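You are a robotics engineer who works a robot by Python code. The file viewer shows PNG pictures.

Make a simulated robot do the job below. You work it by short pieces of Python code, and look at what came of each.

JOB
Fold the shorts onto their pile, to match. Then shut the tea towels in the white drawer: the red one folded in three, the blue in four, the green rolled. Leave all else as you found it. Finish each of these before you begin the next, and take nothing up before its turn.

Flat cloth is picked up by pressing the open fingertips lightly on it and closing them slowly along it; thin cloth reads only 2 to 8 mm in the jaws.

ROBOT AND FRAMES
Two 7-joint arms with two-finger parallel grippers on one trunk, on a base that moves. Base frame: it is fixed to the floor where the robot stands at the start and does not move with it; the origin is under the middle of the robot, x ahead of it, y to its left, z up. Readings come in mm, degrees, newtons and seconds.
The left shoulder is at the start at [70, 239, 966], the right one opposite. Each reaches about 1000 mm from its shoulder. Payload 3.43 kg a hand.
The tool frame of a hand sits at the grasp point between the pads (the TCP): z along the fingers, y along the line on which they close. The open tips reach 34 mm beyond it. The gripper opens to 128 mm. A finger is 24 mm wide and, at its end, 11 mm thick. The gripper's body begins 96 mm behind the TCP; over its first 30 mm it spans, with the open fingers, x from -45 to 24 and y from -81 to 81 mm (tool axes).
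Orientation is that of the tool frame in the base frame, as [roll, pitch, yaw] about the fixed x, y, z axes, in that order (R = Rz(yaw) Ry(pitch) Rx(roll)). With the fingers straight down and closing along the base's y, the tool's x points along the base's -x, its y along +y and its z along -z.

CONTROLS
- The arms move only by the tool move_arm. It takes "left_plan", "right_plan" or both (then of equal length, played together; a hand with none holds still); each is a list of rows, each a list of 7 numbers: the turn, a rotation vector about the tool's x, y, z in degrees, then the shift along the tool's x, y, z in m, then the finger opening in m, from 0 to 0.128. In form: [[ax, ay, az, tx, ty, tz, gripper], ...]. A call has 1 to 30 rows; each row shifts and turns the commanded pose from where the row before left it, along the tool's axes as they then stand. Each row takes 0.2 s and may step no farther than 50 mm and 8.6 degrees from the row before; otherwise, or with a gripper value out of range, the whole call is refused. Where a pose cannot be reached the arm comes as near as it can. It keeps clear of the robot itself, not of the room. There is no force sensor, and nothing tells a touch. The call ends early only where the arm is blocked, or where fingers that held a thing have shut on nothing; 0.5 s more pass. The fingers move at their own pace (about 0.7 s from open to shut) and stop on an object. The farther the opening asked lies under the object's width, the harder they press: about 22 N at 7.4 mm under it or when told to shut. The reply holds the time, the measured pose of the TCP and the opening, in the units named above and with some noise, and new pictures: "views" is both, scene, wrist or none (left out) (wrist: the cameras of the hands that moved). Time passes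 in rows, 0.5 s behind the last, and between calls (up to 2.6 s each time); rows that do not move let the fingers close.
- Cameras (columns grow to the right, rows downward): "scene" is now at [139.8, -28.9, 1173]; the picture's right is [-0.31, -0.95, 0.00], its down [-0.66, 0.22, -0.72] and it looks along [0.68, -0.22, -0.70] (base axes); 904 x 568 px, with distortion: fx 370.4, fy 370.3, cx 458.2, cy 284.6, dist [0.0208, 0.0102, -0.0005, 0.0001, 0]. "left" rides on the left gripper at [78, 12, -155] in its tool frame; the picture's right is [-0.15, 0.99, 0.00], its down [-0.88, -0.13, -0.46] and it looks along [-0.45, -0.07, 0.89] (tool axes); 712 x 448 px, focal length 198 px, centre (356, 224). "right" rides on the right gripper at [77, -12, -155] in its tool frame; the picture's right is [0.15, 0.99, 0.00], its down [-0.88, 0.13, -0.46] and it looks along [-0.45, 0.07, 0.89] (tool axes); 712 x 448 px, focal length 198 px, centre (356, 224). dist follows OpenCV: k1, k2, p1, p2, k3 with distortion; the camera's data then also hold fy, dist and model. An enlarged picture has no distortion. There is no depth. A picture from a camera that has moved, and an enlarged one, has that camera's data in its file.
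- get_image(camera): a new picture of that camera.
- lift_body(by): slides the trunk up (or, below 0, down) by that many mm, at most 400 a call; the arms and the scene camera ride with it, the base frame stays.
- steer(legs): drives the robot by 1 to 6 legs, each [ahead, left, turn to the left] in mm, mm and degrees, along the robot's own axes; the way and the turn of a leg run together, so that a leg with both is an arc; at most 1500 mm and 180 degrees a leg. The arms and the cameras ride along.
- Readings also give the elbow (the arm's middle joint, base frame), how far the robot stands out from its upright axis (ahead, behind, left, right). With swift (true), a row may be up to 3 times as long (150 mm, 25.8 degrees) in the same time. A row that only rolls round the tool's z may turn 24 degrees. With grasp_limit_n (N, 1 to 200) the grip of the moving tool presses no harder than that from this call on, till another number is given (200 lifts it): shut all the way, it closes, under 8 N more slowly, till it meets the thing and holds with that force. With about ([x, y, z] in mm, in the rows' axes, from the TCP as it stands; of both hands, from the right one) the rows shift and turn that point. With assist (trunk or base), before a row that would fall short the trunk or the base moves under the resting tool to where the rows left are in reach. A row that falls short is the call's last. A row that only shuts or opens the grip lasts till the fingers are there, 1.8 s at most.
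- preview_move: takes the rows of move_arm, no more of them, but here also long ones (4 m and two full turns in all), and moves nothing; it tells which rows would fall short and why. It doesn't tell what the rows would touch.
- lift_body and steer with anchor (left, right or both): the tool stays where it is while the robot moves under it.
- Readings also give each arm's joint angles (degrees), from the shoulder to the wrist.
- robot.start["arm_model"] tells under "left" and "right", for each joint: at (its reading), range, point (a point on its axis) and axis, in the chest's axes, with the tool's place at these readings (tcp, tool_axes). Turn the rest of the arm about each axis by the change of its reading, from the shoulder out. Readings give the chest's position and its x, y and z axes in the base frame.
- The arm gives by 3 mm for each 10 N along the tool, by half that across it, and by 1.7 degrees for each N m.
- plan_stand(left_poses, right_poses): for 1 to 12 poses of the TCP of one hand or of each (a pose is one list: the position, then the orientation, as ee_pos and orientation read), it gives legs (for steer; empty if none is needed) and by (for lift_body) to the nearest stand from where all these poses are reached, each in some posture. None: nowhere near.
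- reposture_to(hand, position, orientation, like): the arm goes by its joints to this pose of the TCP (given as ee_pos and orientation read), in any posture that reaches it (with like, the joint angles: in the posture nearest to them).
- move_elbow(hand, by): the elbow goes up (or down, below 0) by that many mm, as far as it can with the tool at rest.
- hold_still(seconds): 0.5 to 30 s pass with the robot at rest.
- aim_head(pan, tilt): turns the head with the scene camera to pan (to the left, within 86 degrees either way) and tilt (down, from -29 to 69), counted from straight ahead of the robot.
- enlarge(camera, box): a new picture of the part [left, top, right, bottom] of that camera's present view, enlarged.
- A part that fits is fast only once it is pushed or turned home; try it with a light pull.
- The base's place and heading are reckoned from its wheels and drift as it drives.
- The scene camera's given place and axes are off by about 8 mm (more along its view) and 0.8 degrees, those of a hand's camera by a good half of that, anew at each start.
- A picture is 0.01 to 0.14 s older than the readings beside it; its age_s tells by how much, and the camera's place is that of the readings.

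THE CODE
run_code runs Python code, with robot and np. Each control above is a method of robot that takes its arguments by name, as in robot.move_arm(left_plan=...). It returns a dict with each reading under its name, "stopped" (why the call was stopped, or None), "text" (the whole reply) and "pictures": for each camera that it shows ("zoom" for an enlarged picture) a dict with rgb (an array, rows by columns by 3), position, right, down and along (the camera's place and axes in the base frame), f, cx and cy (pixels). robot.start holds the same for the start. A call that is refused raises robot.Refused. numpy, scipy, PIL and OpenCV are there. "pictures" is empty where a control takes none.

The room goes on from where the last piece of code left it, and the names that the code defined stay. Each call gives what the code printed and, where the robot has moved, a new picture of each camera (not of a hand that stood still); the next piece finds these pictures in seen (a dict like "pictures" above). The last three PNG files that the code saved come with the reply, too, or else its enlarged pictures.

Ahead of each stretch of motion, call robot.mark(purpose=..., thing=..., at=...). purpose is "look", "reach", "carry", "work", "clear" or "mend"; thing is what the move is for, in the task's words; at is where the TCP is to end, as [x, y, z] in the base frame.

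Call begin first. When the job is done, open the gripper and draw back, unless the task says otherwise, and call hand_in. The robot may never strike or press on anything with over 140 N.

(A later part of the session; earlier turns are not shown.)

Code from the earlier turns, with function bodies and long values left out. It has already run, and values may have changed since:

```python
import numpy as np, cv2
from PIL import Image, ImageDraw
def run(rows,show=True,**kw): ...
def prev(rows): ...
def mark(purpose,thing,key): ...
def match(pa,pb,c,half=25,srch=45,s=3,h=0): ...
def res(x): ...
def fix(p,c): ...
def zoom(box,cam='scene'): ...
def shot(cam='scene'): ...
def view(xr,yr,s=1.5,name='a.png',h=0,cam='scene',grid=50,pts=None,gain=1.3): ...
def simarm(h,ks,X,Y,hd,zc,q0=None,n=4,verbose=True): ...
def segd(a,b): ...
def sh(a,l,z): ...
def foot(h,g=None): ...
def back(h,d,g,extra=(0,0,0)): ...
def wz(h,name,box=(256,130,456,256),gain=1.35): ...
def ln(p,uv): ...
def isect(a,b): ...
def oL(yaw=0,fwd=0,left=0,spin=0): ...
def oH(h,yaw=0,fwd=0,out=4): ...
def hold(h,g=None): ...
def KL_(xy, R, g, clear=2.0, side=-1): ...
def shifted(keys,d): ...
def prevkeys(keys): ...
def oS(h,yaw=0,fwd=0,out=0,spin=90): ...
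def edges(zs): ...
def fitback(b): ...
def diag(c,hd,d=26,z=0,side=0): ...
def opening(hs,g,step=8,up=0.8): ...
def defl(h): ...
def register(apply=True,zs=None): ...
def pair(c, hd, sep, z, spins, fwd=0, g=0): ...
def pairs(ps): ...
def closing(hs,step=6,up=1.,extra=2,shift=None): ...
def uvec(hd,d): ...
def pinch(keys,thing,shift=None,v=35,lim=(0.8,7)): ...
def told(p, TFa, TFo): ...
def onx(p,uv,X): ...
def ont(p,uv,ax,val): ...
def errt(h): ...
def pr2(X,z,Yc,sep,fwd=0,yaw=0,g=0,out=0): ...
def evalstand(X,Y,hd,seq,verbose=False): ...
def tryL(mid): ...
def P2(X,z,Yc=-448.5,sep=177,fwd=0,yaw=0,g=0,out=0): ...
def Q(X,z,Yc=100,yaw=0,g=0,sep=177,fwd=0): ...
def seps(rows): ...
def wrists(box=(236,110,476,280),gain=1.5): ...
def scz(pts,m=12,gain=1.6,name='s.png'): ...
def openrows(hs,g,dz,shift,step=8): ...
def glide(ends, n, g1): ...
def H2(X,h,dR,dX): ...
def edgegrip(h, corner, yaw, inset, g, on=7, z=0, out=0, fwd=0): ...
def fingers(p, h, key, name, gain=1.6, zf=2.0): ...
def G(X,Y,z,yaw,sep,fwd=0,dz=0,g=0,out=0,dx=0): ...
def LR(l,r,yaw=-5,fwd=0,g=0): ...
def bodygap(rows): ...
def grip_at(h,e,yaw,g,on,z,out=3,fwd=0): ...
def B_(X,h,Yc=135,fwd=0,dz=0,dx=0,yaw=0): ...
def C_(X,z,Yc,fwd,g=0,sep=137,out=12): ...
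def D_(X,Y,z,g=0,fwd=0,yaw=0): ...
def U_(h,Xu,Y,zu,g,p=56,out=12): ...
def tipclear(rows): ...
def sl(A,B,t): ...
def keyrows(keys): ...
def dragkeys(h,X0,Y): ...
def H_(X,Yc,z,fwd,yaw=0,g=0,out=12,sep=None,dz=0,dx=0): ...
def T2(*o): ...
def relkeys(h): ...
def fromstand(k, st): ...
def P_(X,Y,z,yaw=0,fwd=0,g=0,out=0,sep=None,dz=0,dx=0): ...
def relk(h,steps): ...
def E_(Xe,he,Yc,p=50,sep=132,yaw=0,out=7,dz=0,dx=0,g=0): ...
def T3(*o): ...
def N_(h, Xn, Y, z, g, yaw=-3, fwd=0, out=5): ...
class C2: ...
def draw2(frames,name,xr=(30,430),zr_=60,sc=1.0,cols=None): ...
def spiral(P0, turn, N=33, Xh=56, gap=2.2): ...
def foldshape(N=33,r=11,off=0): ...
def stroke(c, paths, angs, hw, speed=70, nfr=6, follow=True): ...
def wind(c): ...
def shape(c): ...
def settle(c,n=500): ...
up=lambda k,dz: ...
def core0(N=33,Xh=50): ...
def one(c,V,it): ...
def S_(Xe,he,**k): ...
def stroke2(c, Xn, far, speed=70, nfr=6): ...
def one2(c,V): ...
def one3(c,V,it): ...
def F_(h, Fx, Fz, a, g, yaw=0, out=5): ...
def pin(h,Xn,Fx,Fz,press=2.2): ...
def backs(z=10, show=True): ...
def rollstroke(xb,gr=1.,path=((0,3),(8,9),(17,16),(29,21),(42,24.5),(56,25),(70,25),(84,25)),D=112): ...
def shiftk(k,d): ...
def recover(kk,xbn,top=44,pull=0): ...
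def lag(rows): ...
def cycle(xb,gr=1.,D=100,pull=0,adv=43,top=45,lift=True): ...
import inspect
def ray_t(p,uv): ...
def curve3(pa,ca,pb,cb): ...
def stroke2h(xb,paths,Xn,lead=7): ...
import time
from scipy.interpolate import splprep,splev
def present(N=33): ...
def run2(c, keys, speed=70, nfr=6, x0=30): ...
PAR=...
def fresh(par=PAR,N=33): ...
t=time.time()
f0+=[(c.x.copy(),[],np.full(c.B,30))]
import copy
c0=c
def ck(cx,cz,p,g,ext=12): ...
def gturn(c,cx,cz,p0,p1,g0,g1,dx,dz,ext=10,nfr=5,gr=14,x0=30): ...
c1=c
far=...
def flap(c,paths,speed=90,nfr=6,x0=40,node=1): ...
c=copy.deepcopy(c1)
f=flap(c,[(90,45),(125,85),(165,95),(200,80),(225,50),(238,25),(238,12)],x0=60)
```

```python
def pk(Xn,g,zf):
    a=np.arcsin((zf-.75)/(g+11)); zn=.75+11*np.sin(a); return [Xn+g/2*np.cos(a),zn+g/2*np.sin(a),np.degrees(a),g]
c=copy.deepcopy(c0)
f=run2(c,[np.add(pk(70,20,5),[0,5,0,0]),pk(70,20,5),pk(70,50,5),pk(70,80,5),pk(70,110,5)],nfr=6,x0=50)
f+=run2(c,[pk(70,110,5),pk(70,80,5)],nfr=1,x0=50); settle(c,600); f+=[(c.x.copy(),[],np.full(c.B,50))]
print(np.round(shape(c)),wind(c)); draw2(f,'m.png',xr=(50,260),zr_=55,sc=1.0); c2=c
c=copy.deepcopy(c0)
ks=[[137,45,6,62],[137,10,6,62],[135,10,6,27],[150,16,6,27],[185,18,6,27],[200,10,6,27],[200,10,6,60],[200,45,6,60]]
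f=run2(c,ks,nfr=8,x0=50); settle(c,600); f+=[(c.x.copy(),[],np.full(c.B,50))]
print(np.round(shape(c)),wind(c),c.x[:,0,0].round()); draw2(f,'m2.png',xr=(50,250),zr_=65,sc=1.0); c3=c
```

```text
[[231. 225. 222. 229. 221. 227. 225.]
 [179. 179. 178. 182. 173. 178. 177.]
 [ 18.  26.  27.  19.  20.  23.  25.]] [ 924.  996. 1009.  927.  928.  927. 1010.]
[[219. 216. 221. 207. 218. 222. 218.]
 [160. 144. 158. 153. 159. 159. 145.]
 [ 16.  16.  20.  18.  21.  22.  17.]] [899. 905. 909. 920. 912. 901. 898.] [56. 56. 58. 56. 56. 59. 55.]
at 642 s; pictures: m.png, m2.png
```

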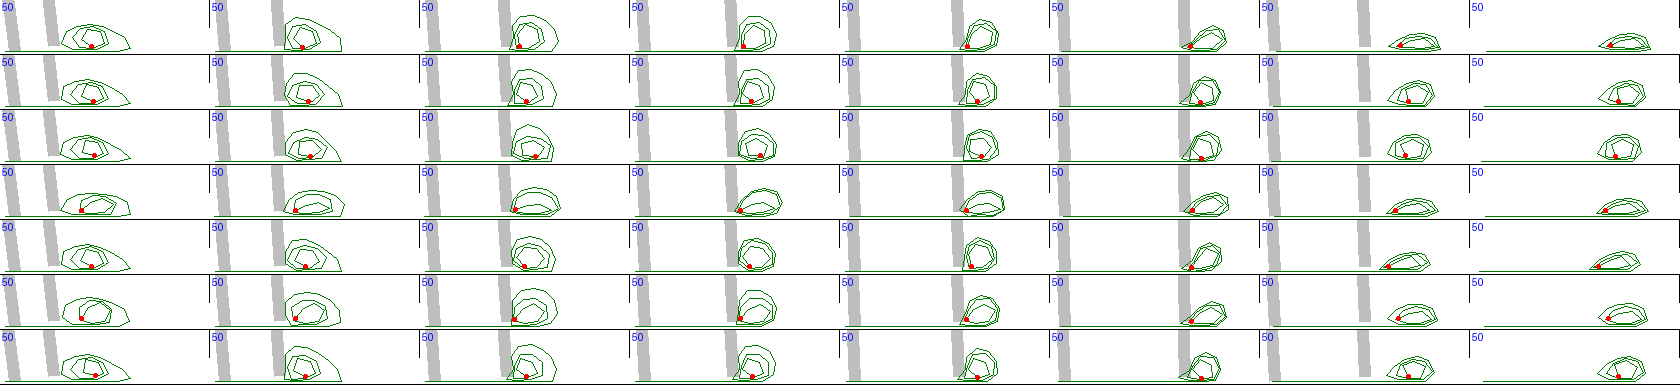

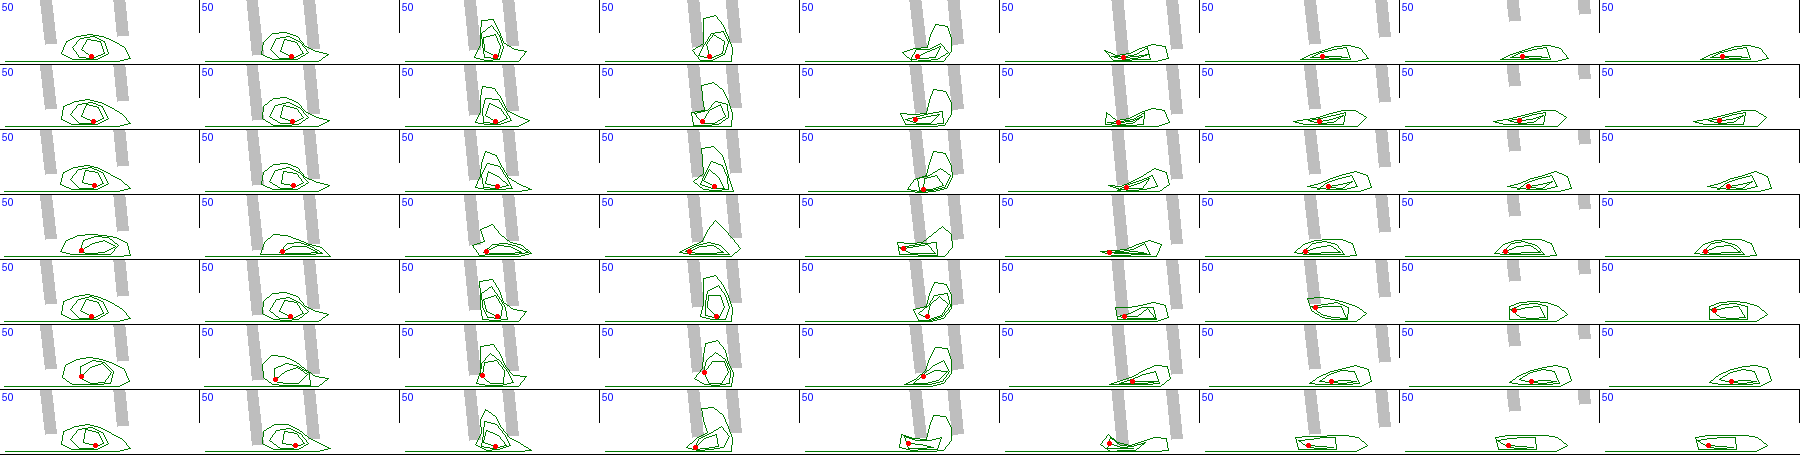

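```python
p=scz([[20,-390,0],[20,-700,0],[240,-390,0],[240,-700,0]])
for uv in [(128,441),(160,439),(230,437),(300,435),(380,441),(447,447),(520,446),(592,434),(660,422),(735,414),(799,410)]: print(np.round(ont(p,uv,2,1.5)),end=' ')
print()
L_=zoom((250,130,400,300),'left'); R_=zoom((320,120,470,300),'right')
Image.fromarray(np.clip(L_['rgb']*1.2,0,255).astype(np.uint8)).save('w.png'); Image.fromarray(np.clip(R_['rgb']*1.8,0,255).astype(np.uint8)).save('z.png')
import itertools
res={}
for zf in(2.5,5):
    c=copy.deepcopy(c0); run2(c,[np.add(pk(70,20,zf),[0,5,0,0]),pk(70,20,zf),pk(70,60,zf)])
    g=60
    for g1 in(70,80,90,100):
        run2(c,[pk(70,g,zf),pk(70,g1,zf)],nfr=1); g=g1; d=copy.deepcopy(c); run2(d,[pk(70,g,zf),pk(70,g-25,zf)],nfr=1); settle(d,500); xb_,xf_,tp=shape(d); print(zf,g1,(xb_-xf_).round(),tp.round(),wind(d),xb_.round())
```

```text
[  49. -411.    2.] [  50. -424.    2.] [  51. -452.    2.] [  51. -481.    2.] [  49. -514.    2.] [  46. -541.    2.] [  47. -571.    1.] [  52. -601.    2.] [  57. -629.    2.] [  60. -660.    2.] [  61. -687.    2.] 
2.5 70 [55. 47. 47. 50. 45. 48. 53.] [24. 30. 28. 27. 29. 32. 29.] [ 935. 1051. 1063.  919.  979.  906. 1011.] [201. 197. 197. 201. 198. 196. 202.]
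2.5 80 [46. 48. 43. 46. 43. 43. 49.] [25. 28. 30. 28. 30. 32. 29.] [ 944.  949. 1046.  919.  988.  927. 1007.] [206. 205. 202. 206. 203. 204. 206.]
2.5 90 [46. 44. 40. 46. 44. 42. 48.] [26. 27. 31. 26. 27. 32. 28.] [ 938.  943. 1017.  922.  946.  919. 1004.] [216. 212. 210. 215. 213. 212. 214.]
2.5 100 [47. 45. 44. 52. 47. 45. 46.] [25. 26. 29. 20. 25. 28. 28.] [ 935.  939. 1011.  924.  934.  929. 1011.] [222. 220. 220. 224. 218. 224. 217.]
5 70 [59. 56. 46. 52. 45. 50. 59.] [22. 28. 28. 26. 29. 32. 27.] [ 927.  992. 1069.  916.  981.  934.  993.] [205. 202. 196. 199. 197. 198. 203.]
5 80 [51. 50. 44. 49. 43. 45. 54.] [24. 28. 28. 27. 30. 31. 27.] [ 925.  997. 1068.  919.  988.  933.  999.] [206. 205. 202. 205. 203. 204. 206.]
5 90 [52. 47. 45. 47. 43. 44. 51.] [21. 28. 27. 23. 28. 29. 27.] [ 927. 1001. 1077.  921.  945.  932. 1004.] [217. 214. 210. 210. 212. 213. 211.]
5 100 [51. 49. 41. 51. 45. 48. 48.] [19. 24. 28. 20. 23. 25. 26.] [ 925.  931. 1068.  926.  929.  930. 1016.] [221. 219. 222. 225. 219. 220. 217.]
at 642 s; pictures: s.png, w.png, z.png
```

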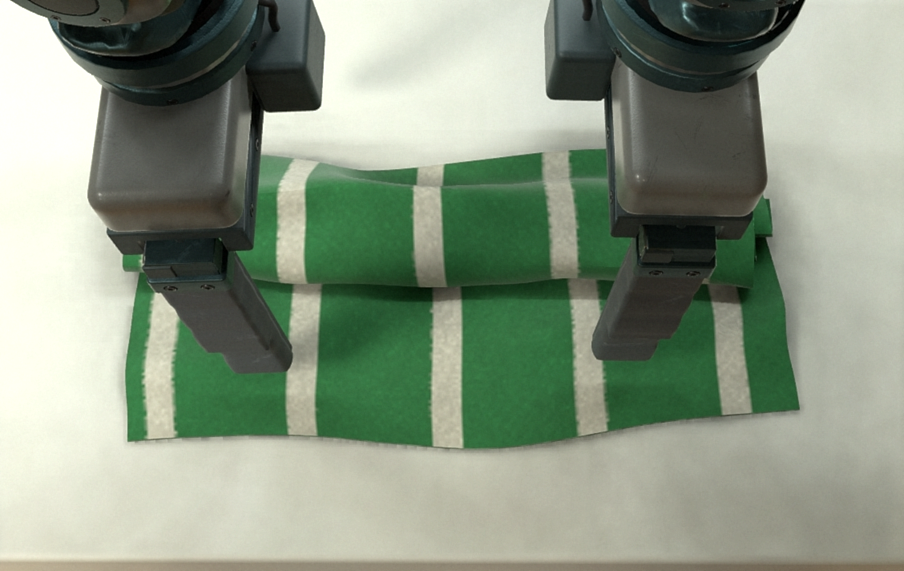

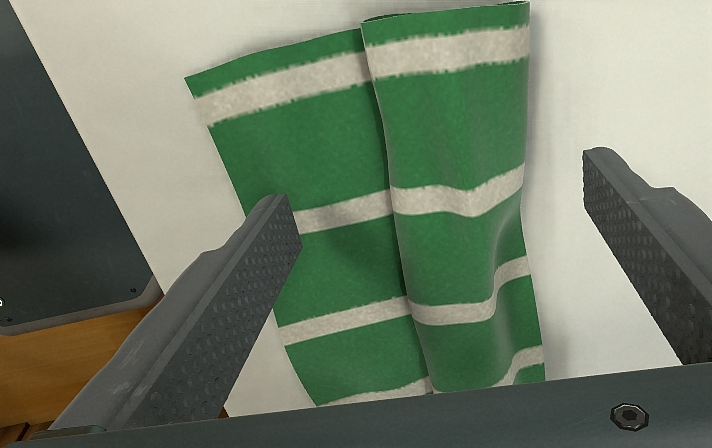

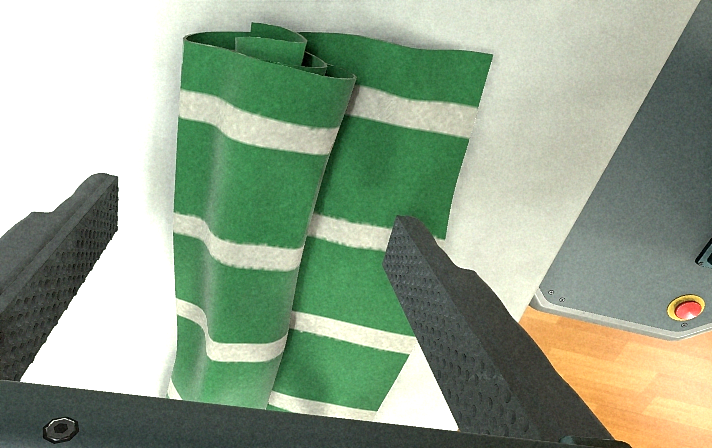

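```python
print([np.round(ont(L_,uv,2,1.5)) for uv in [(185,77),(207,127),(240,200),(281,338)]],[np.round(ont(L_,uv,2,18)) for uv in [(362,25),(385,130),(392,200),(410,305)]])
print([np.round(ont(R_,uv,2,1.5)) for uv in [(492,55),(470,137),(452,205),(446,238),(412,345)]],[np.round(ont(R_,uv,2,18)) for uv in [(355,77),(330,155),(316,205),(303,260),(287,345)]])
YH={'left':-472,'right':-615}
Xn={'left':68,'right':72}
kp={}
for h in YH:
    k0=pin(h,Xn[h],Xn[h]+20,6.5)
    kp[h]=[F_(h,150,47,7,76),F_(h,112,46,5,42),F_(h,Xn[h]+22,38,4,21),shiftk(k0,[0,0,20]),shiftk(k0,[0,0,7]),k0,k0]+[pin(h,Xn[h],F,6.5) for F in(100,112,124,134,144,152)]
rows=lag(keyrows(kp)); print(np.round(rows['left'],3)); print(bodygap(rows)); print(prev(rows))
```

```text
[array([  49., -412.,    2.]), array([  50., -432.,    2.]), array([  52., -466.,    2.]), array([  45., -545.,    2.])] [array([ 119., -403.,   18.]), array([ 120., -442.,   18.]), array([ 116., -473.,   18.]), array([ 114., -530.,   18.])]
[array([  60., -686.,    2.]), array([  57., -654.,    2.]), array([  53., -623.,    2.]), array([  50., -607.,    2.]), array([  46., -541.,    2.])] [array([ 110., -672.,   18.]), array([ 113., -640.,   18.]), array([ 113., -616.,   18.]), array([ 113., -588.,   18.]), array([ 111., -535.,   18.])]
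[[ 1.99  0.   -0.17 -0.01 -0.02 -0.01  0.11]
 [ 1.99  0.   -0.17 -0.   -0.02 -0.    0.08]
 [ 1.    0.   -0.09  0.   -0.01  0.01  0.04]
 [-0.21  0.    0.02  0.   -0.    0.01  0.02]
 [ 0.    0.    0.    0.   -0.    0.01  0.02]
 [ 0.    0.    0.    0.   -0.    0.01  0.02]
 [ 0.    0.    0.    0.    0.    0.    0.02]
 [ 0.92  0.   -0.08  0.    0.01  0.    0.02]
 [ 0.69 -0.   -0.06  0.    0.01  0.    0.03]
 [ 0.46 -0.   -0.04  0.    0.01  0.    0.04]
 [ 0.28  0.   -0.02  0.    0.01  0.    0.06]
 [ 0.21  0.   -0.02  0.    0.01  0.    0.07]
 [ 0.14  0.   -0.01  0.    0.    0.    0.08]
 [ 0.    0.    0.    0.    0.    0.    0.08]]
42.0
14 rows: every row is in reach
{'stopped': None, 'text': 'every row is in reach', 'every row is in reach': '', 'pictures': {}}
at 642 s; pictures: scene
```

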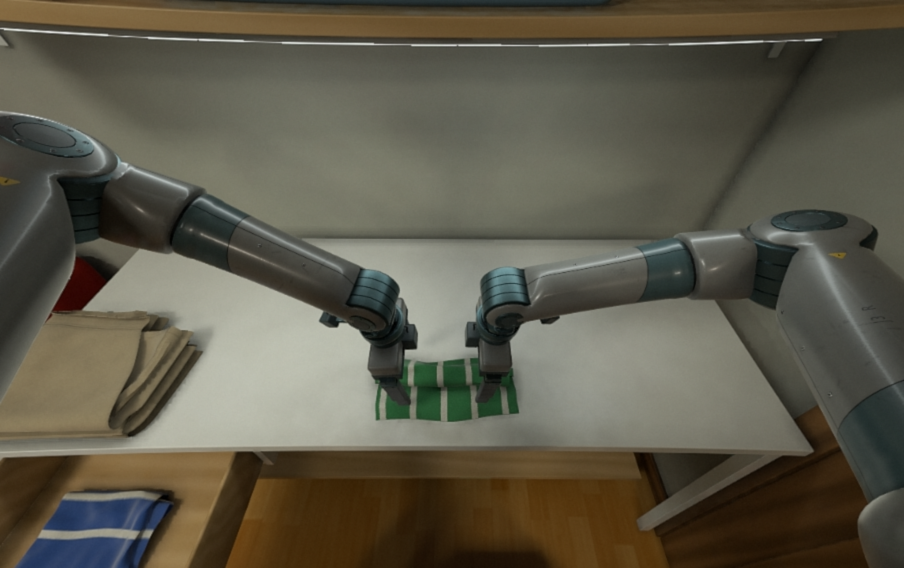

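```python
Xn={'left':68,'right':69}
kp={}
for h in YH:
    k0=pin(h,Xn[h],Xn[h]+20,6.5)
    kp[h]=[F_(h,150,47,7,76),F_(h,112,46,5,42),F_(h,Xn[h]+22,40,4,21),shiftk(k0,[0,0,20]),shiftk(k0,[0,0,7]),k0,k0]+[pin(h,Xn[h],F,6.5) for F in(100,112,124,134,143,151)]
rows=lag(keyrows(kp))
mark('work','green tea towel',kp['left'][-1])
r=run(rows)
c=scz([[20,-390,0],[20,-700,0],[260,-390,0],[260,-700,0]])
bk=backs()
```

```text
t 645.9 stopped None base [114.7, -616.4, -18.6] chest z 1243.9
left tip [ 109.3  -472.83    5.24] dir [0.02, -0.09, -1.0] g 83.6 err [-0.38 -0.75  2.05] elb [  80.7  -172.26  469.  ] q [  90.3   22.5 -126.3  110.8   73.5  -51.5    4. ]
right tip [ 109.06 -616.22    5.32] dir [0.02, 0.08, -1.0] g 81.9 err [-0.93 -0.85  2.14] elb [  55.37 -956.16  384.  ] q [  76.4   26.8 -106.7  109.6   69.1  -68.3   -2.5]
{'left': [np.float64(202.0), np.float64(201.0), np.float64(86.0)], 'right': [np.float64(154.0), np.float64(202.0), np.float64(200.0)]}
at 646 s; pictures: scene, right, left, s.png, w.png, z.png
```

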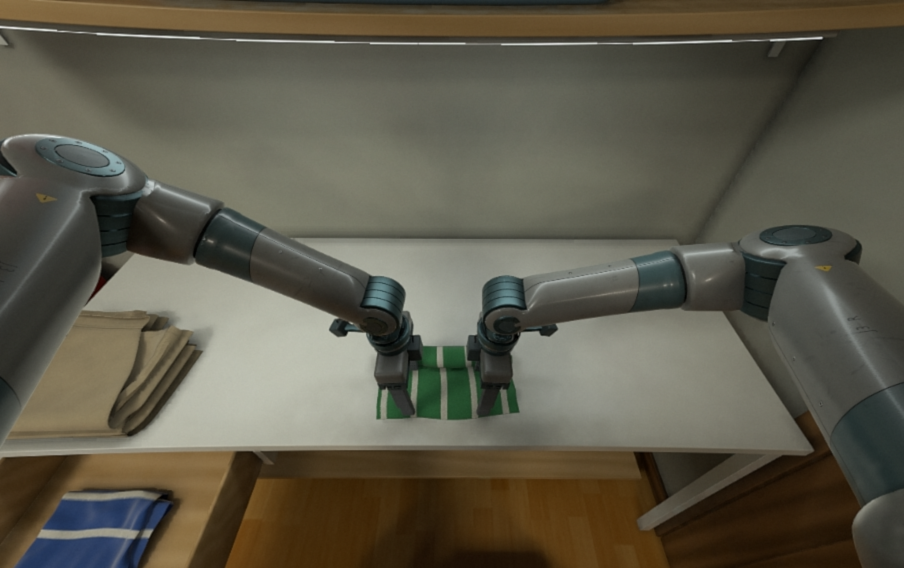

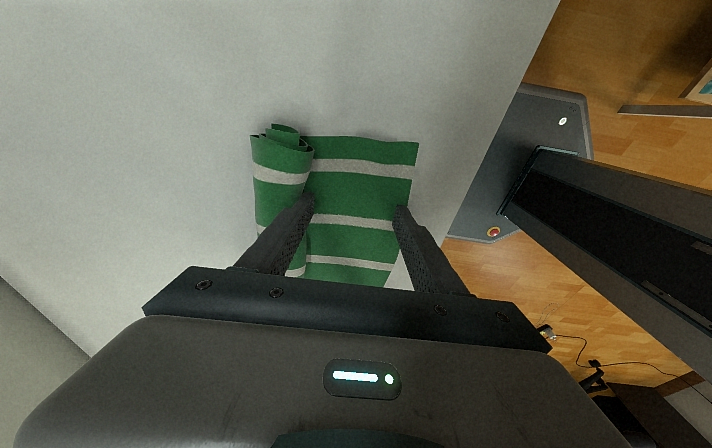

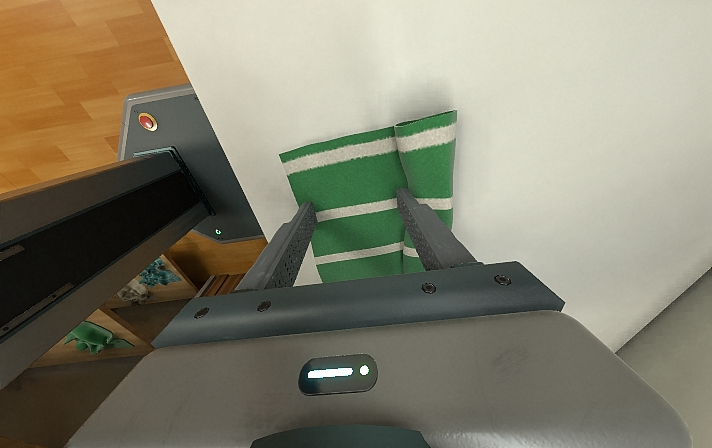

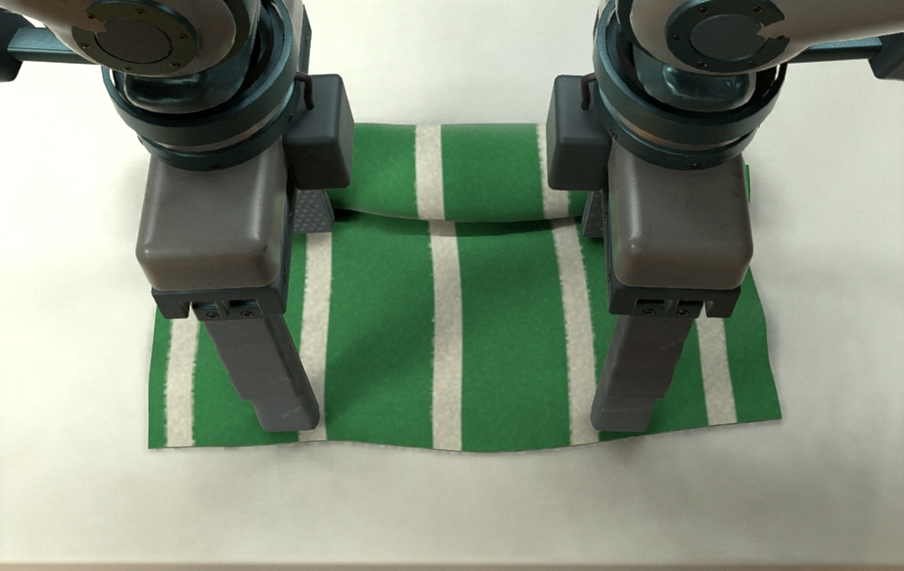

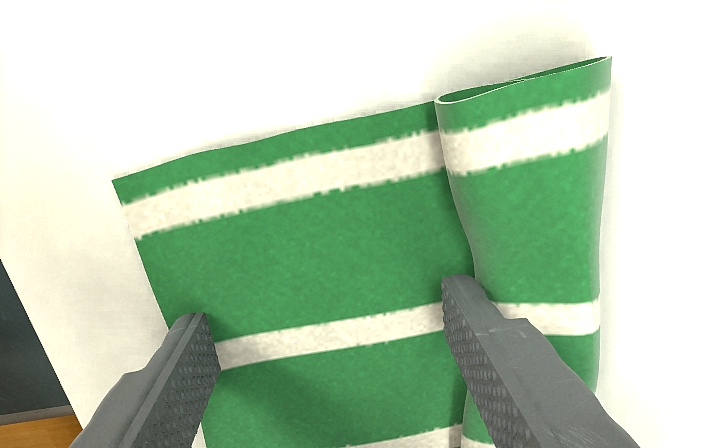

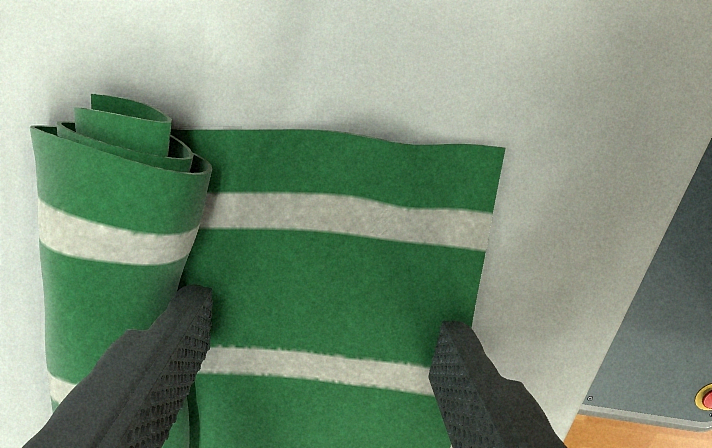

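```python
kp={h:[pin(h,Xn[h],F,6.5) for F in(157,162)] for h in YH}
mark('work','green tea towel',kp['left'][-1])
r=run(lag(keyrows(kp)))
c=scz([[20,-390,0],[20,-700,0],[260,-390,0],[260,-700,0]])
L_=zoom((370,90,490,260),'left'); R_=zoom((210,100,330,270),'right')
Image.fromarray(np.clip(L_['rgb']*1.2,0,255).astype(np.uint8)).save('w.png'); Image.fromarray(np.clip(R_['rgb']*2.0,0,255).astype(np.uint8)).save('z.png')
```

```text
t 647.5 stopped None base [114.7, -616.4, -18.6] chest z 1243.9
left tip [ 114.85 -472.81    5.03] dir [0.02, -0.09, -1.0] g 93.4 err [-0.19 -0.79  1.86] elb [  80.7  -172.26  469.  ] q [  90.3   22.5 -126.1  109.6   74.9  -51.3    2.3]
right tip [ 114.25 -616.16    5.32] dir [0.02, 0.08, -1.0] g 93.4 err [-1.24 -0.69  2.16] elb [  56.01 -954.9   385.  ] q [  76.5   26.7 -106.5  108.6   69.8  -68.2   -3.5]
at 648 s; pictures: scene, right, left, s.png, w.png, z.png
```

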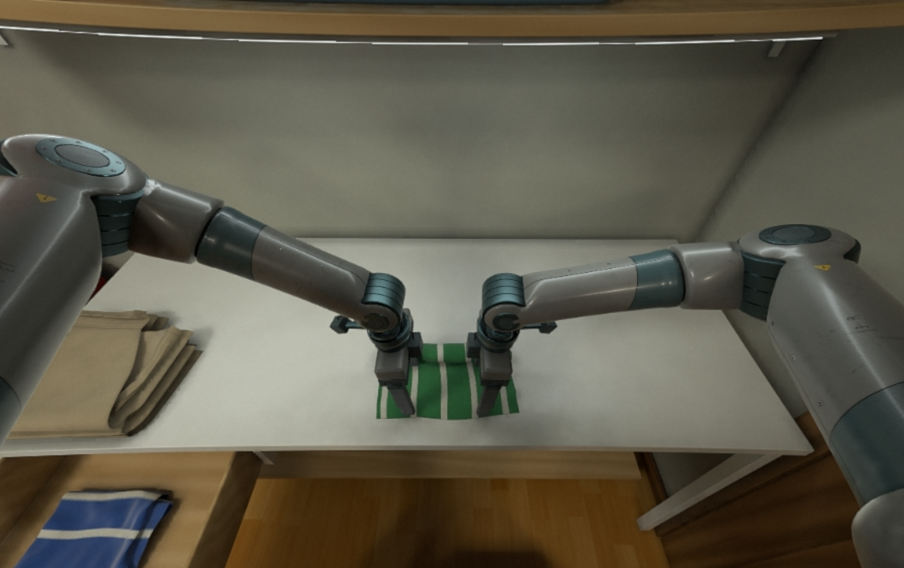

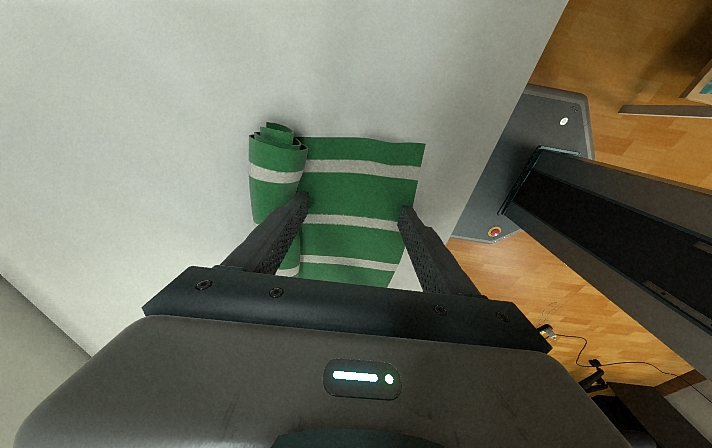

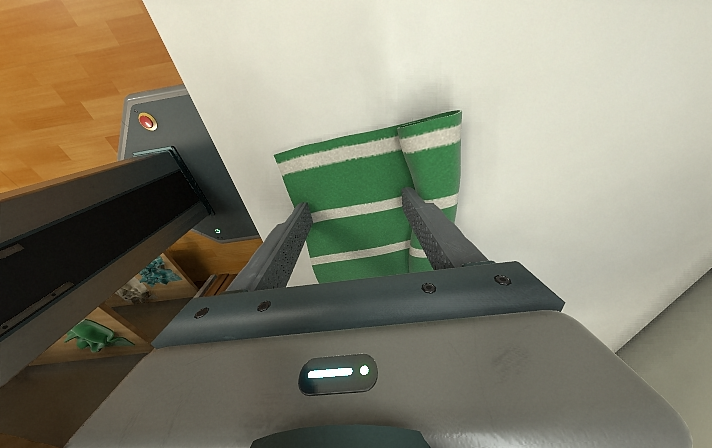

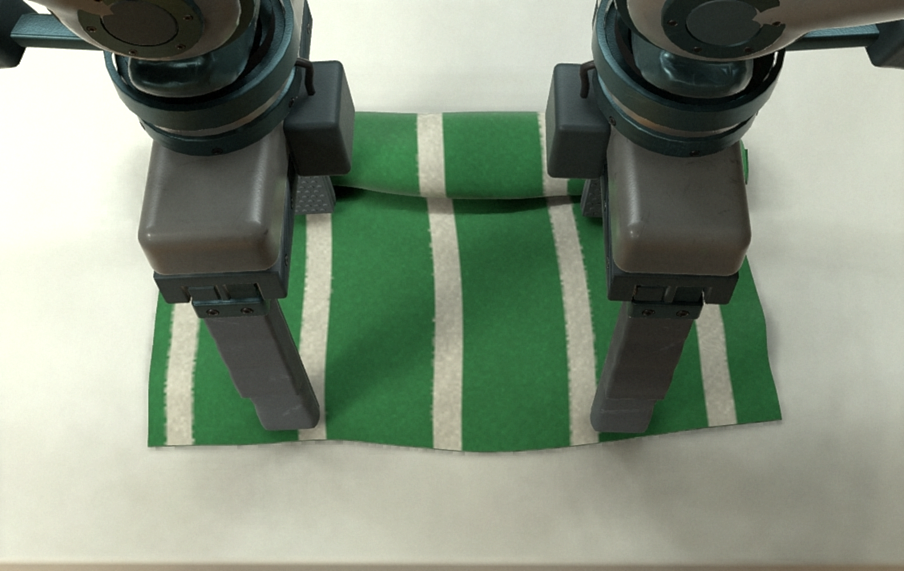

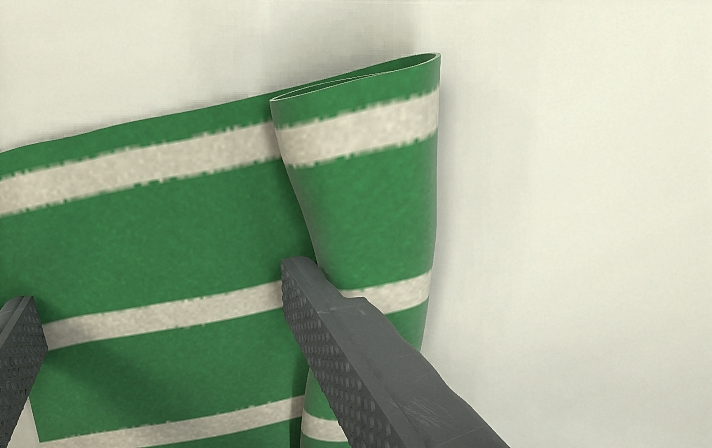

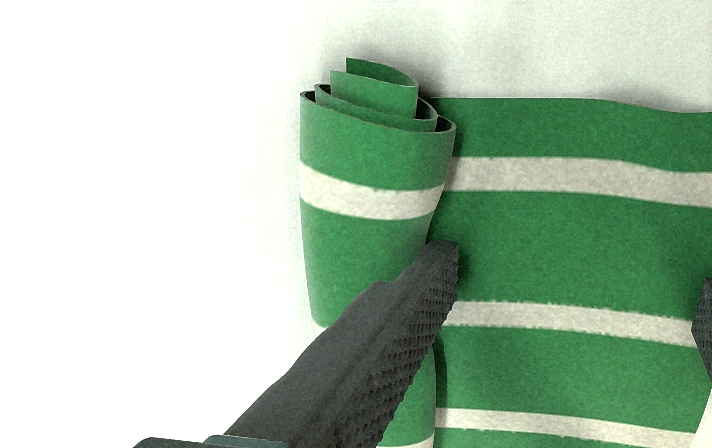

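```python
PAR=[(500,1,80,.4,.5,1.),(400,1,120,.4,.5,1.),(500,1,80,.4,.25,1.),(900,1,80,.4,.35,1.),(700,1,150,.4,.6,1.),(500,1,80,.6,.9,1.)]
ct=fresh(PAR); settle(ct,600)
run2(ct,[np.add(pk(68,20,3),[0,5,0,0]),pk(68,20,3),pk(68,90,3),pk(68,60,3)]); settle(ct,700)
print(np.round(shape(ct)),wind(ct))
def rep(c,nm):
    xb_,xf_,tp=shape(c); print(nm,'| back-hem',(xb_-c.x[:,0,0]).round(),'w',(xb_-xf_).round(),'h',tp.round(),'dwind',wind(c)-wind(ct),'hem',c.x[:,0,0].round())
rep(ct,'start')
F={}
for z in(20,24,28):
    c=copy.deepcopy(ct); g=24
    f=run2(c,[[222,50,0,g],[222,z,0,g],[75,z,0,g],[75,50,0,g]],nfr=8,x0=30); settle(c,600); f+=[(c.x.copy(),[],np.full(c.B,30))]; rep(c,f'two-finger z{z}'); F[z]=f
draw2(F[24],'m.png',xr=(30,240),zr_=55,sc=.9)
def palm(c,z,p=75,x0=186,ext=90,adv=100,nfr=8):
    # underside passes through (x,z) at the roll's centre x; the tip lies e beyond it
    a=np.radians(p); d=np.array([np.sin(a),-np.cos(a)]); n=np.array([np.cos(a),np.sin(a)])
    kf=lambda x,e,dz=0:[*(np.array([x,z+dz])+d*e+n*(11+64)),p,128]
    return run2(c,[kf(x0,ext,25),kf(x0,ext),kf(x0-adv,ext-adv),kf(x0-adv,ext-adv,25)],nfr=nfr,x0=30)
for z in(20,24,28):
    c=copy.deepcopy(ct); f=palm(c,z,p=80); settle(c,600); f+=[(c.x.copy(),[],np.full(c.B,30))]; rep(c,f'palm z{z}'); F[z]=f
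draw2(F[24],'m2.png',xr=(30,240),zr_=55,sc=.9)
```

```text
len 420.2514734642706
[[214. 208. 212. 211. 209. 211.]
 [168. 166. 171. 169. 168. 161.]
 [ 27.  29.  29.  30.  31.  28.]] [ 943. 1063.  971.  936.  984. 1001.]
start | back-hem [157. 150. 156. 155. 153. 154.] w [46. 42. 41. 42. 41. 50.] h [27. 29. 29. 30. 31. 28.] dwind [0. 0. 0. 0. 0. 0.] hem [56. 58. 56. 56. 56. 57.]
two-finger z20 | back-hem [126. 138. 138.  91. 110. 146.] w [46. 48. 56. 48. 48. 55.] h [24. 21. 20. 30. 25. 21.] dwind [140.  23. -56. 168. 142.  68.] hem [56. 58. 56. 55. 56. 57.]
two-finger z24 | back-hem [157. 139. 154. 109. 109. 149.] w [46. 45. 45. 47. 44. 52.] h [24. 24. 24. 28. 30. 24.] dwind [  0.  32. -22. 165. 190.  36.] hem [56. 58. 56. 56. 56. 57.]
two-finger z28 | back-hem [157. 150. 159. 149. 135. 156.] w [46. 43. 43. 43. 43. 51.] h [27. 28. 27. 29. 29. 27.] dwind [  0.   3. -16.   8.  90. -10.] hem [56. 58. 56. 56. 56. 57.]
palm z20 | back-hem [126. 113. 138.  61. 120. 126.] w [56. 50. 61. 58. 49. 57.] h [17. 19. 15. 30. 24. 17.] dwind [130.  20. -43. 157.  96.  80.] hem [56. 57. 56. 55. 36. 55.]
palm z24 | back-hem [130. 112. 125.  74.  68. 133.] w [47. 48. 56. 48. 45. 56.] h [26. 23. 20. 30. 30. 20.] dwind [ 95.  33.  66. 187. 296.  83.] hem [56. 57. 56. 55. 55. 57.]
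palm z28 | back-hem [125. 141. 133.  91.  85. 137.] w [46. 47. 52. 45. 44. 54.] h [25. 22. 24. 31. 29. 22.] dwind [137.  23.  26. 209. 295.  83.] hem [56. 58. 56. 55. 56. 57.]
at 648 s; pictures: m.png, m2.png
```

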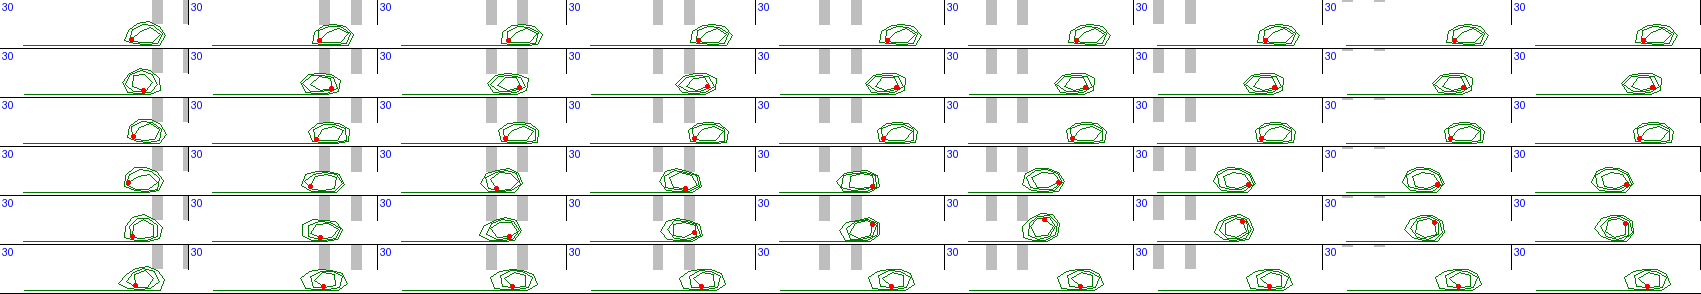

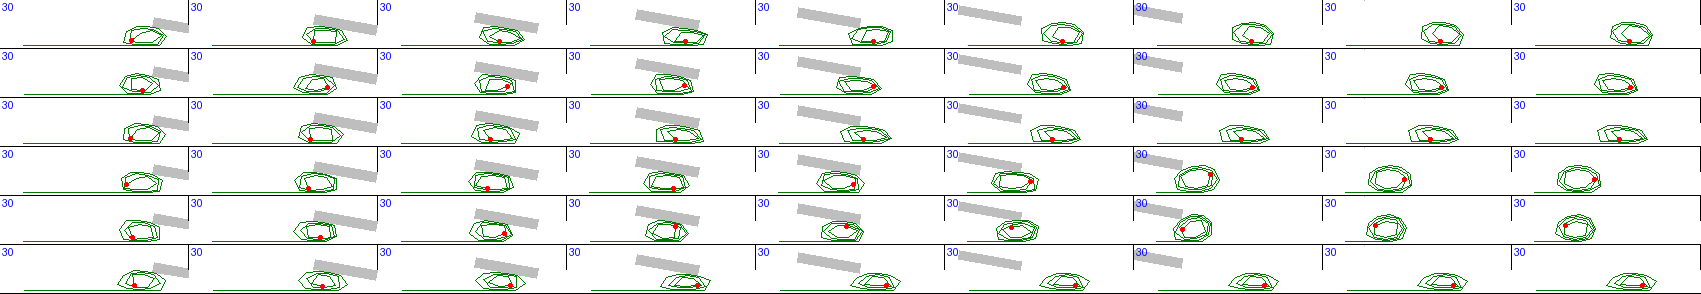

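```python
fs=[n for n,o in list(globals().items()) if inspect.isfunction(o) and o.__module__==F_.__module__]
print(fs)
import linecache
ks_=[k for k in linecache.cache if not k.endswith('.py')]
print(len(ks_),ks_[:3],ks_[-3:])
```

```text
['camR', 'KD', 'ray', 'onz', 'proj', 'tri', 'crop', 'r_', 's_', 'Rz', 't2b', 'b2t', 'ortho', 'o', 'Rx', 'Ry', 'ori', 'meas', 'sync', 'tip', 'K', 'status', 'plan', 'advance', 'run', 'prev', 'cat', 'endof', 'mark', 'zoom', 'legto', 'fk', 'ik', 'chest', 'arcleg', 'basepos', 'P2', 'tipcorners', 'overlay', 'zoomat', 'patch', 'match', 'fix', 'shot', 'view', 'simarm', 'segd', 'sh', 'foot', 'closing', 'wz', 'back', 'ln', 'isect', 'oL', 'oH', 'hold', 'curve3', 'KL_', 'shifted', 'prevkeys', 'oS', 'edges', 'fitback', 'register', 'diag', 'opening', 'defl', 'pair', 'pairs', 'uvec', 'pinch', 'told', 'onx', 'ont', 'errt', 'pr2', 'evalstand', 'tryL', 'Q', 'seps', 'wrists', 'scz', 'openrows', 'glide', 'H2', 'edgegrip', 'fingers', 'G', 'LR', 'bodygap', 'grip_at', 'B_', 'C_', 'D_', 'U_', 'tipclear', 'sl', 'keyrows', 'dragkeys', 'ck', 'H_', 'pk', 'T2', 'relkeys', 'fromstand', 'P_', 'relk', 'E_', 'T3', 'N_', 'draw2', 'spiral', 'rep', 'foldshape', 'stroke', 'wind', 'shape', 'settle', 'up', 'core0', 'one', 'S_', 'stroke2', 'one2', 'one3', 'F_', 'pin', 'backs', 'rollstroke', 'shiftk', 'recover', 'lag', 'cycle', 'ray_t', 'stroke2h', 'present', 'run2', 'fresh', 'gturn', 'flap', 'palm']
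308 ['code0', 'code1', 'code2'] ['code305', 'code306', 'code307']
at 648 s; pictures: none, as the robot has not moved
```

```python
cp=copy.deepcopy(ct)
f0=run2(cp,[[89,10,0,34],[89,1.0,0,34],[100,1.0,0,2.0]],speed=40,nfr=2,x0=50)
def over(c,end,rel,nfr=5):
    f=run2(c,[[100,1,0,2],[104,28,0,2],[125,52,-5,2],[160,64,-12,2],[195,56,-20,2]]+end,nfr=nfr,x0=100)
    f+=run2(c,[end[-1]]+rel,nfr=4,x0=100); settle(c,700); f+=[(c.x.copy(),[],np.full(c.B,100))]; rep(c,''); return f
c=copy.deepcopy(cp)
f=over(c,[[216,40,-25,2],[224,26,-25,2]],[[232,22,-25,18],[245,8,-15,24],[290,5,-5,24],[295,30,0,24]])
draw2(f0+f,'m.png',xr=(100,290),zr_=80,sc=.85)
```

```text
| back-hem [157. 150. 159. 155. 153. 156.] w [46. 42. 43. 42. 41. 51.] h [27. 29. 28. 30. 31. 27.] dwind [  0.   0. -15.  -1.   0. -10.] hem [56. 58. 56. 56. 56. 57.]
at 648 s; pictures: m.png
```

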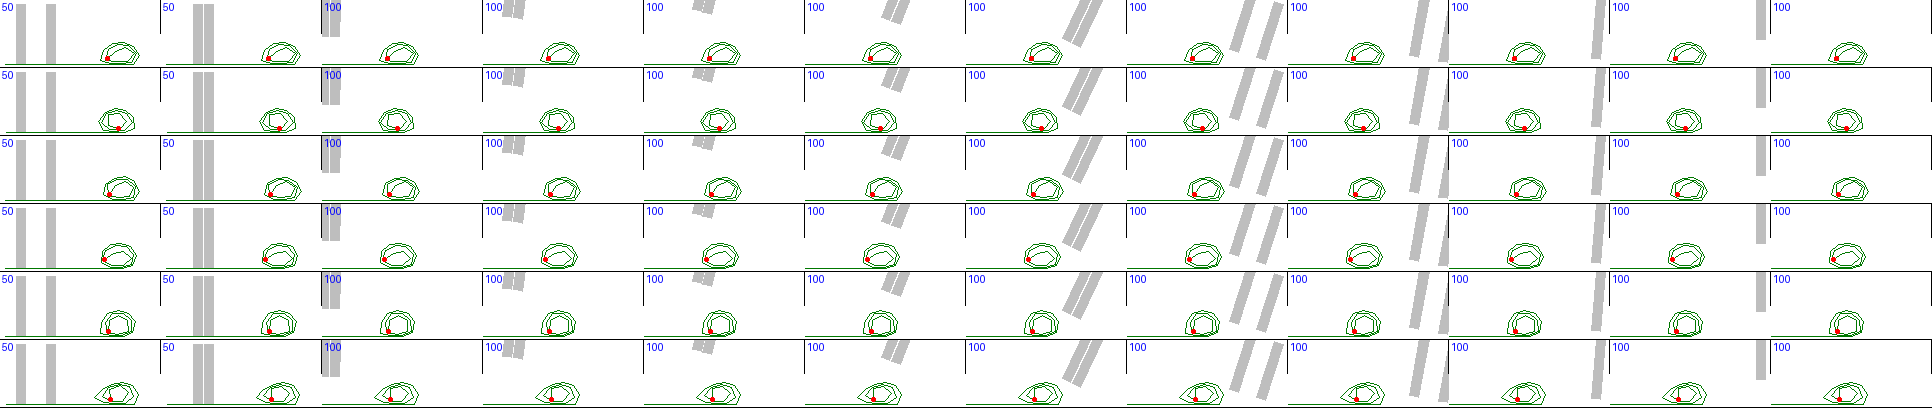

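```python
cp=copy.deepcopy(ct)
# seed the pinched ridge: node 2 is the crest
cp.x[:,0]=[cp.x[0,0,0]+8,.75]; 
for b in range(cp.B):
    x3=cp.x[b,3,0]; cp.x[b,2]=[x3-8.5,10.05]; cp.x[b,1]=[x3-17,.75]; cp.x[b,0]=[x3-29.6,.75]
cp.t0=cp.ang(); cp.v*=0
x3=cp.x[:,3,0].mean(); print(x3)
f0=run2(cp,[[x3-8.5,1.2,0,19],[x3-1,1.2,0,2.0]],speed=60,nfr=2,x0=50)
c=copy.deepcopy(cp)
def over(c,end,rel,nfr=5):
    f=run2(c,[[x3-1,1.2,0,2],[100,28,0,2],[122,52,-5,2],[160,64,-12,2],[195,56,-20,2]]+end,nfr=nfr,x0=90)
    f+=run2(c,[end[-1]]+rel,nfr=4,x0=120); settle(c,700); f+=[(c.x.copy(),[],np.full(c.B,120))]; rep(c,''); return f
f=over(c,[[216,40,-25,2],[224,26,-25,2]],[[232,22,-25,18],[245,8,-15,24],[290,5,-5,24],[295,30,0,24]])
draw2(f0+f,'m.png',xr=(100,270),zr_=80,sc=.9)
```

```text
94.28067906736003
 | back-hem [22. 19. 21. 19. 20. 22.] w [70. 63. 68. 66. 67. 67.] h [20. 26. 23. 27. 27. 23.] dwind [  4.  46. -19.  24. -11. -27.] hem [209. 205. 209. 210. 210. 207.]
at 648 s; pictures: m.png
```

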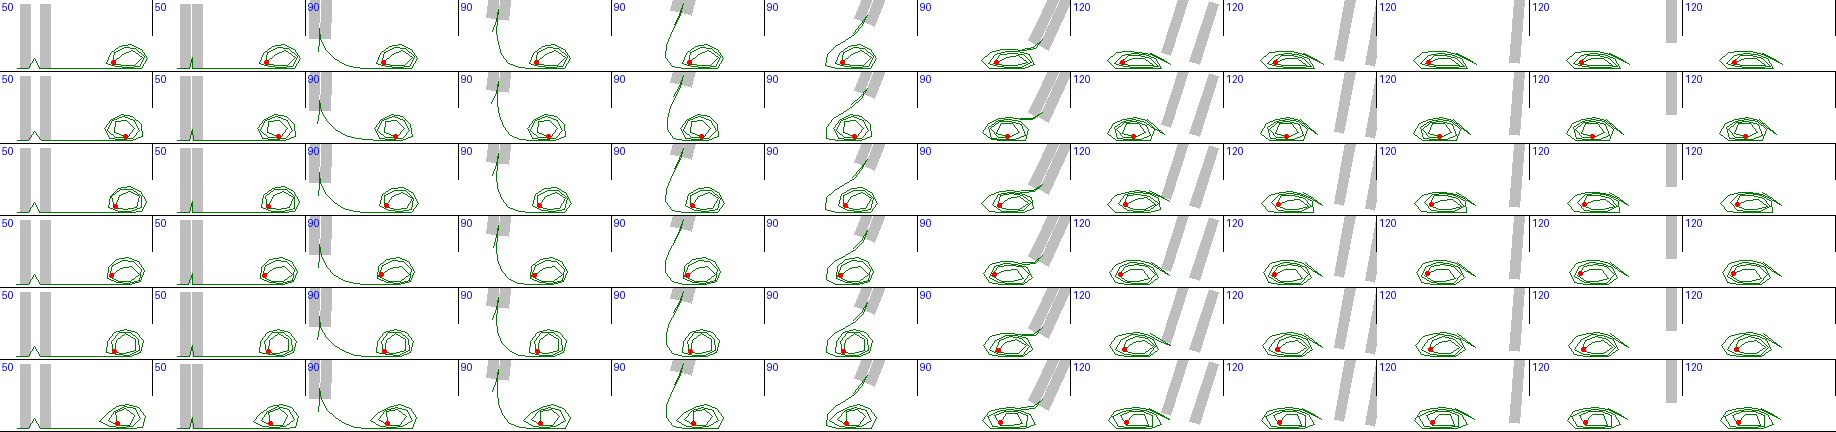

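```python
def tile(c,n,sel=None):
    sel=list(range(c.B)) if sel is None else sel; ix=np.tile(sel,n); d=copy.deepcopy(c); d.B=len(ix)
    for a in('x','v','k','soft','Mf','mut','muc','muf','Sg','Sc','Mh','t0'): setattr(d,a,getattr(c,a)[ix].copy())
    d.n=0; d.Sf={}; return d
rng=np.random.default_rng(1)
def cand(): return dict(z0=rng.uniform(-22,-4),z1=rng.uniform(-10,-1),z2=rng.uniform(-10,-2),g=rng.uniform(15,60),p=rng.uniform(-18,12))
def twokeys(q,xb,top):
    a=np.radians(q['p']); ex=np.array([np.cos(a),np.sin(a)]); off=(q['g']/2+5.5)*ex
    zmin=max(0,2-(top+q['z0']+2*off[1]))
    P=[(xb+8,top+15),(xb+8,top+q['z0']+zmin),(xb+4,top+q['z0']+zmin),(xb-24,top+q['z1']),(xb-60,top+q['z2']),(xb-2*q['g']-105,top+q['z2']),(xb-2*q['g']-105,top+15)]
    return [[*(np.array(p)+off),q['p'],q['g']] for p in P]
def trial(c0_,qs,kf,sel,speed=100):
    c=tile(c0_,len(qs),sel); xb_,xf_,tp=shape(c); w0=wind(c); h0=c.x[:,0,0].copy(); n=len(sel)
    keys=[kf(qs[b//n],xb_[b],tp[b]) for b in range(c.B)]
    f=run2(c,keys,speed=speed,nfr=8); settle(c,600); xb2,xf2,tp2=shape(c)
    adv=((xb_-h0)-(xb2-c.x[:,0,0])).reshape(-1,n); return adv,(xb2-xf2).reshape(-1,n),tp2.reshape(-1,n),(wind(c)-w0).reshape(-1,n),f,c
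t=time.time(); qs=[cand() for _ in range(30)]
adv,w,hh,dw,f,c=trial(ct,qs,twokeys,[0,1,2,3,4]); print(time.time()-t)
sc=dw.mean(1)/3-2*(w.mean(1)-43)
for i in np.argsort(-sc)[:12]: print({k:round(v) for k,v in qs[i].items()},adv[i].round(),w[i].round(),hh[i].round(),dw[i])
```

```text
41.42832016944885
{'z0': -20, 'z1': -7, 'z2': -7, 'g': 45, 'p': -4} [84. 51. 44. 88. 58.] [50. 50. 59. 49. 47.] [26. 22. 18. 32. 26.] [346. 174. 111. 255. 243.]
{'z0': -21, 'z1': -3, 'z2': -9, 'g': 32, 'p': -8} [84. 77. 55. 89. 82.] [50. 49. 62. 56. 47.] [25. 26. 15. 28. 27.] [319. 247. 110. 154. 302.]
{'z0': -21, 'z1': -6, 'z2': -8, 'g': 21, 'p': -3} [74. 72. 38. 77. 74.] [52. 46. 59. 51. 44.] [26. 26. 20. 30. 29.] [237. 206. 101. 167. 288.]
{'z0': -21, 'z1': -2, 'z2': -3, 'g': 54, 'p': -4} [47. 38. 40. 54. 52.] [49. 47. 52. 46. 45.] [24. 25. 22. 29. 28.] [156. 150. 109. 164. 219.]
{'z0': -15, 'z1': -9, 'z2': -8, 'g': 28, 'p': -9} [77. 67. 46. 81. 74.] [56. 48. 61. 56. 44.] [21. 22. 15. 28. 29.] [160. 210. 110. 157. 273.]
{'z0': -11, 'z1': -2, 'z2': -4, 'g': 31, 'p': -5} [46. 26. 32. 73. 45.] [50. 47. 55. 46. 45.] [23. 24. 22. 31. 28.] [152.  43.  71. 251. 215.]
{'z0': -14, 'z1': -3, 'z2': -7, 'g': 40, 'p': -17} [44. 24. 19. 44. 37.] [42. 43. 47. 43. 42.] [29. 26. 28. 32. 31.] [147.  42.  11. 159. 158.]
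{'z0': -10, 'z1': -8, 'z2': -7, 'g': 15, 'p': -10} [44. 57. 33. 67. 59.] [58. 45. 60. 50. 45.] [16. 27. 18. 30. 30.] [137. 142.  87. 149. 231.]
{'z0': -14, 'z1': -9, 'z2': -7, 'g': 24, 'p': -10} [59. 67. 37. 63. 69.] [59. 49. 61. 56. 45.] [18. 27. 16. 24. 29.] [153. 124. 104. 173. 252.]
{'z0': -22, 'z1': -4, 'z2': -3, 'g': 52, 'p': 9} [35. 30. 32. 35. 30.] [47. 45. 48. 46. 44.] [25. 26. 27. 29. 29.] [151.  81.  76. 134. 117.]
{'z0': -10, 'z1': -3, 'z2': -8, 'g': 51, 'p': -12} [45. 24.  7. 45. 38.] [44. 43. 49. 45. 40.] [29. 27. 26. 31. 31.] [149.  41. -13. 162. 137.]
{'z0': -19, 'z1': -6, 'z2': -3, 'g': 34, 'p': 0} [28. 25. 26. 46. 30.] [45. 44. 50. 47. 44.] [24. 25. 27. 29. 29.] [141.  59.  49. 163. 118.]
at 648 s; pictures: none, as the robot has not moved
```

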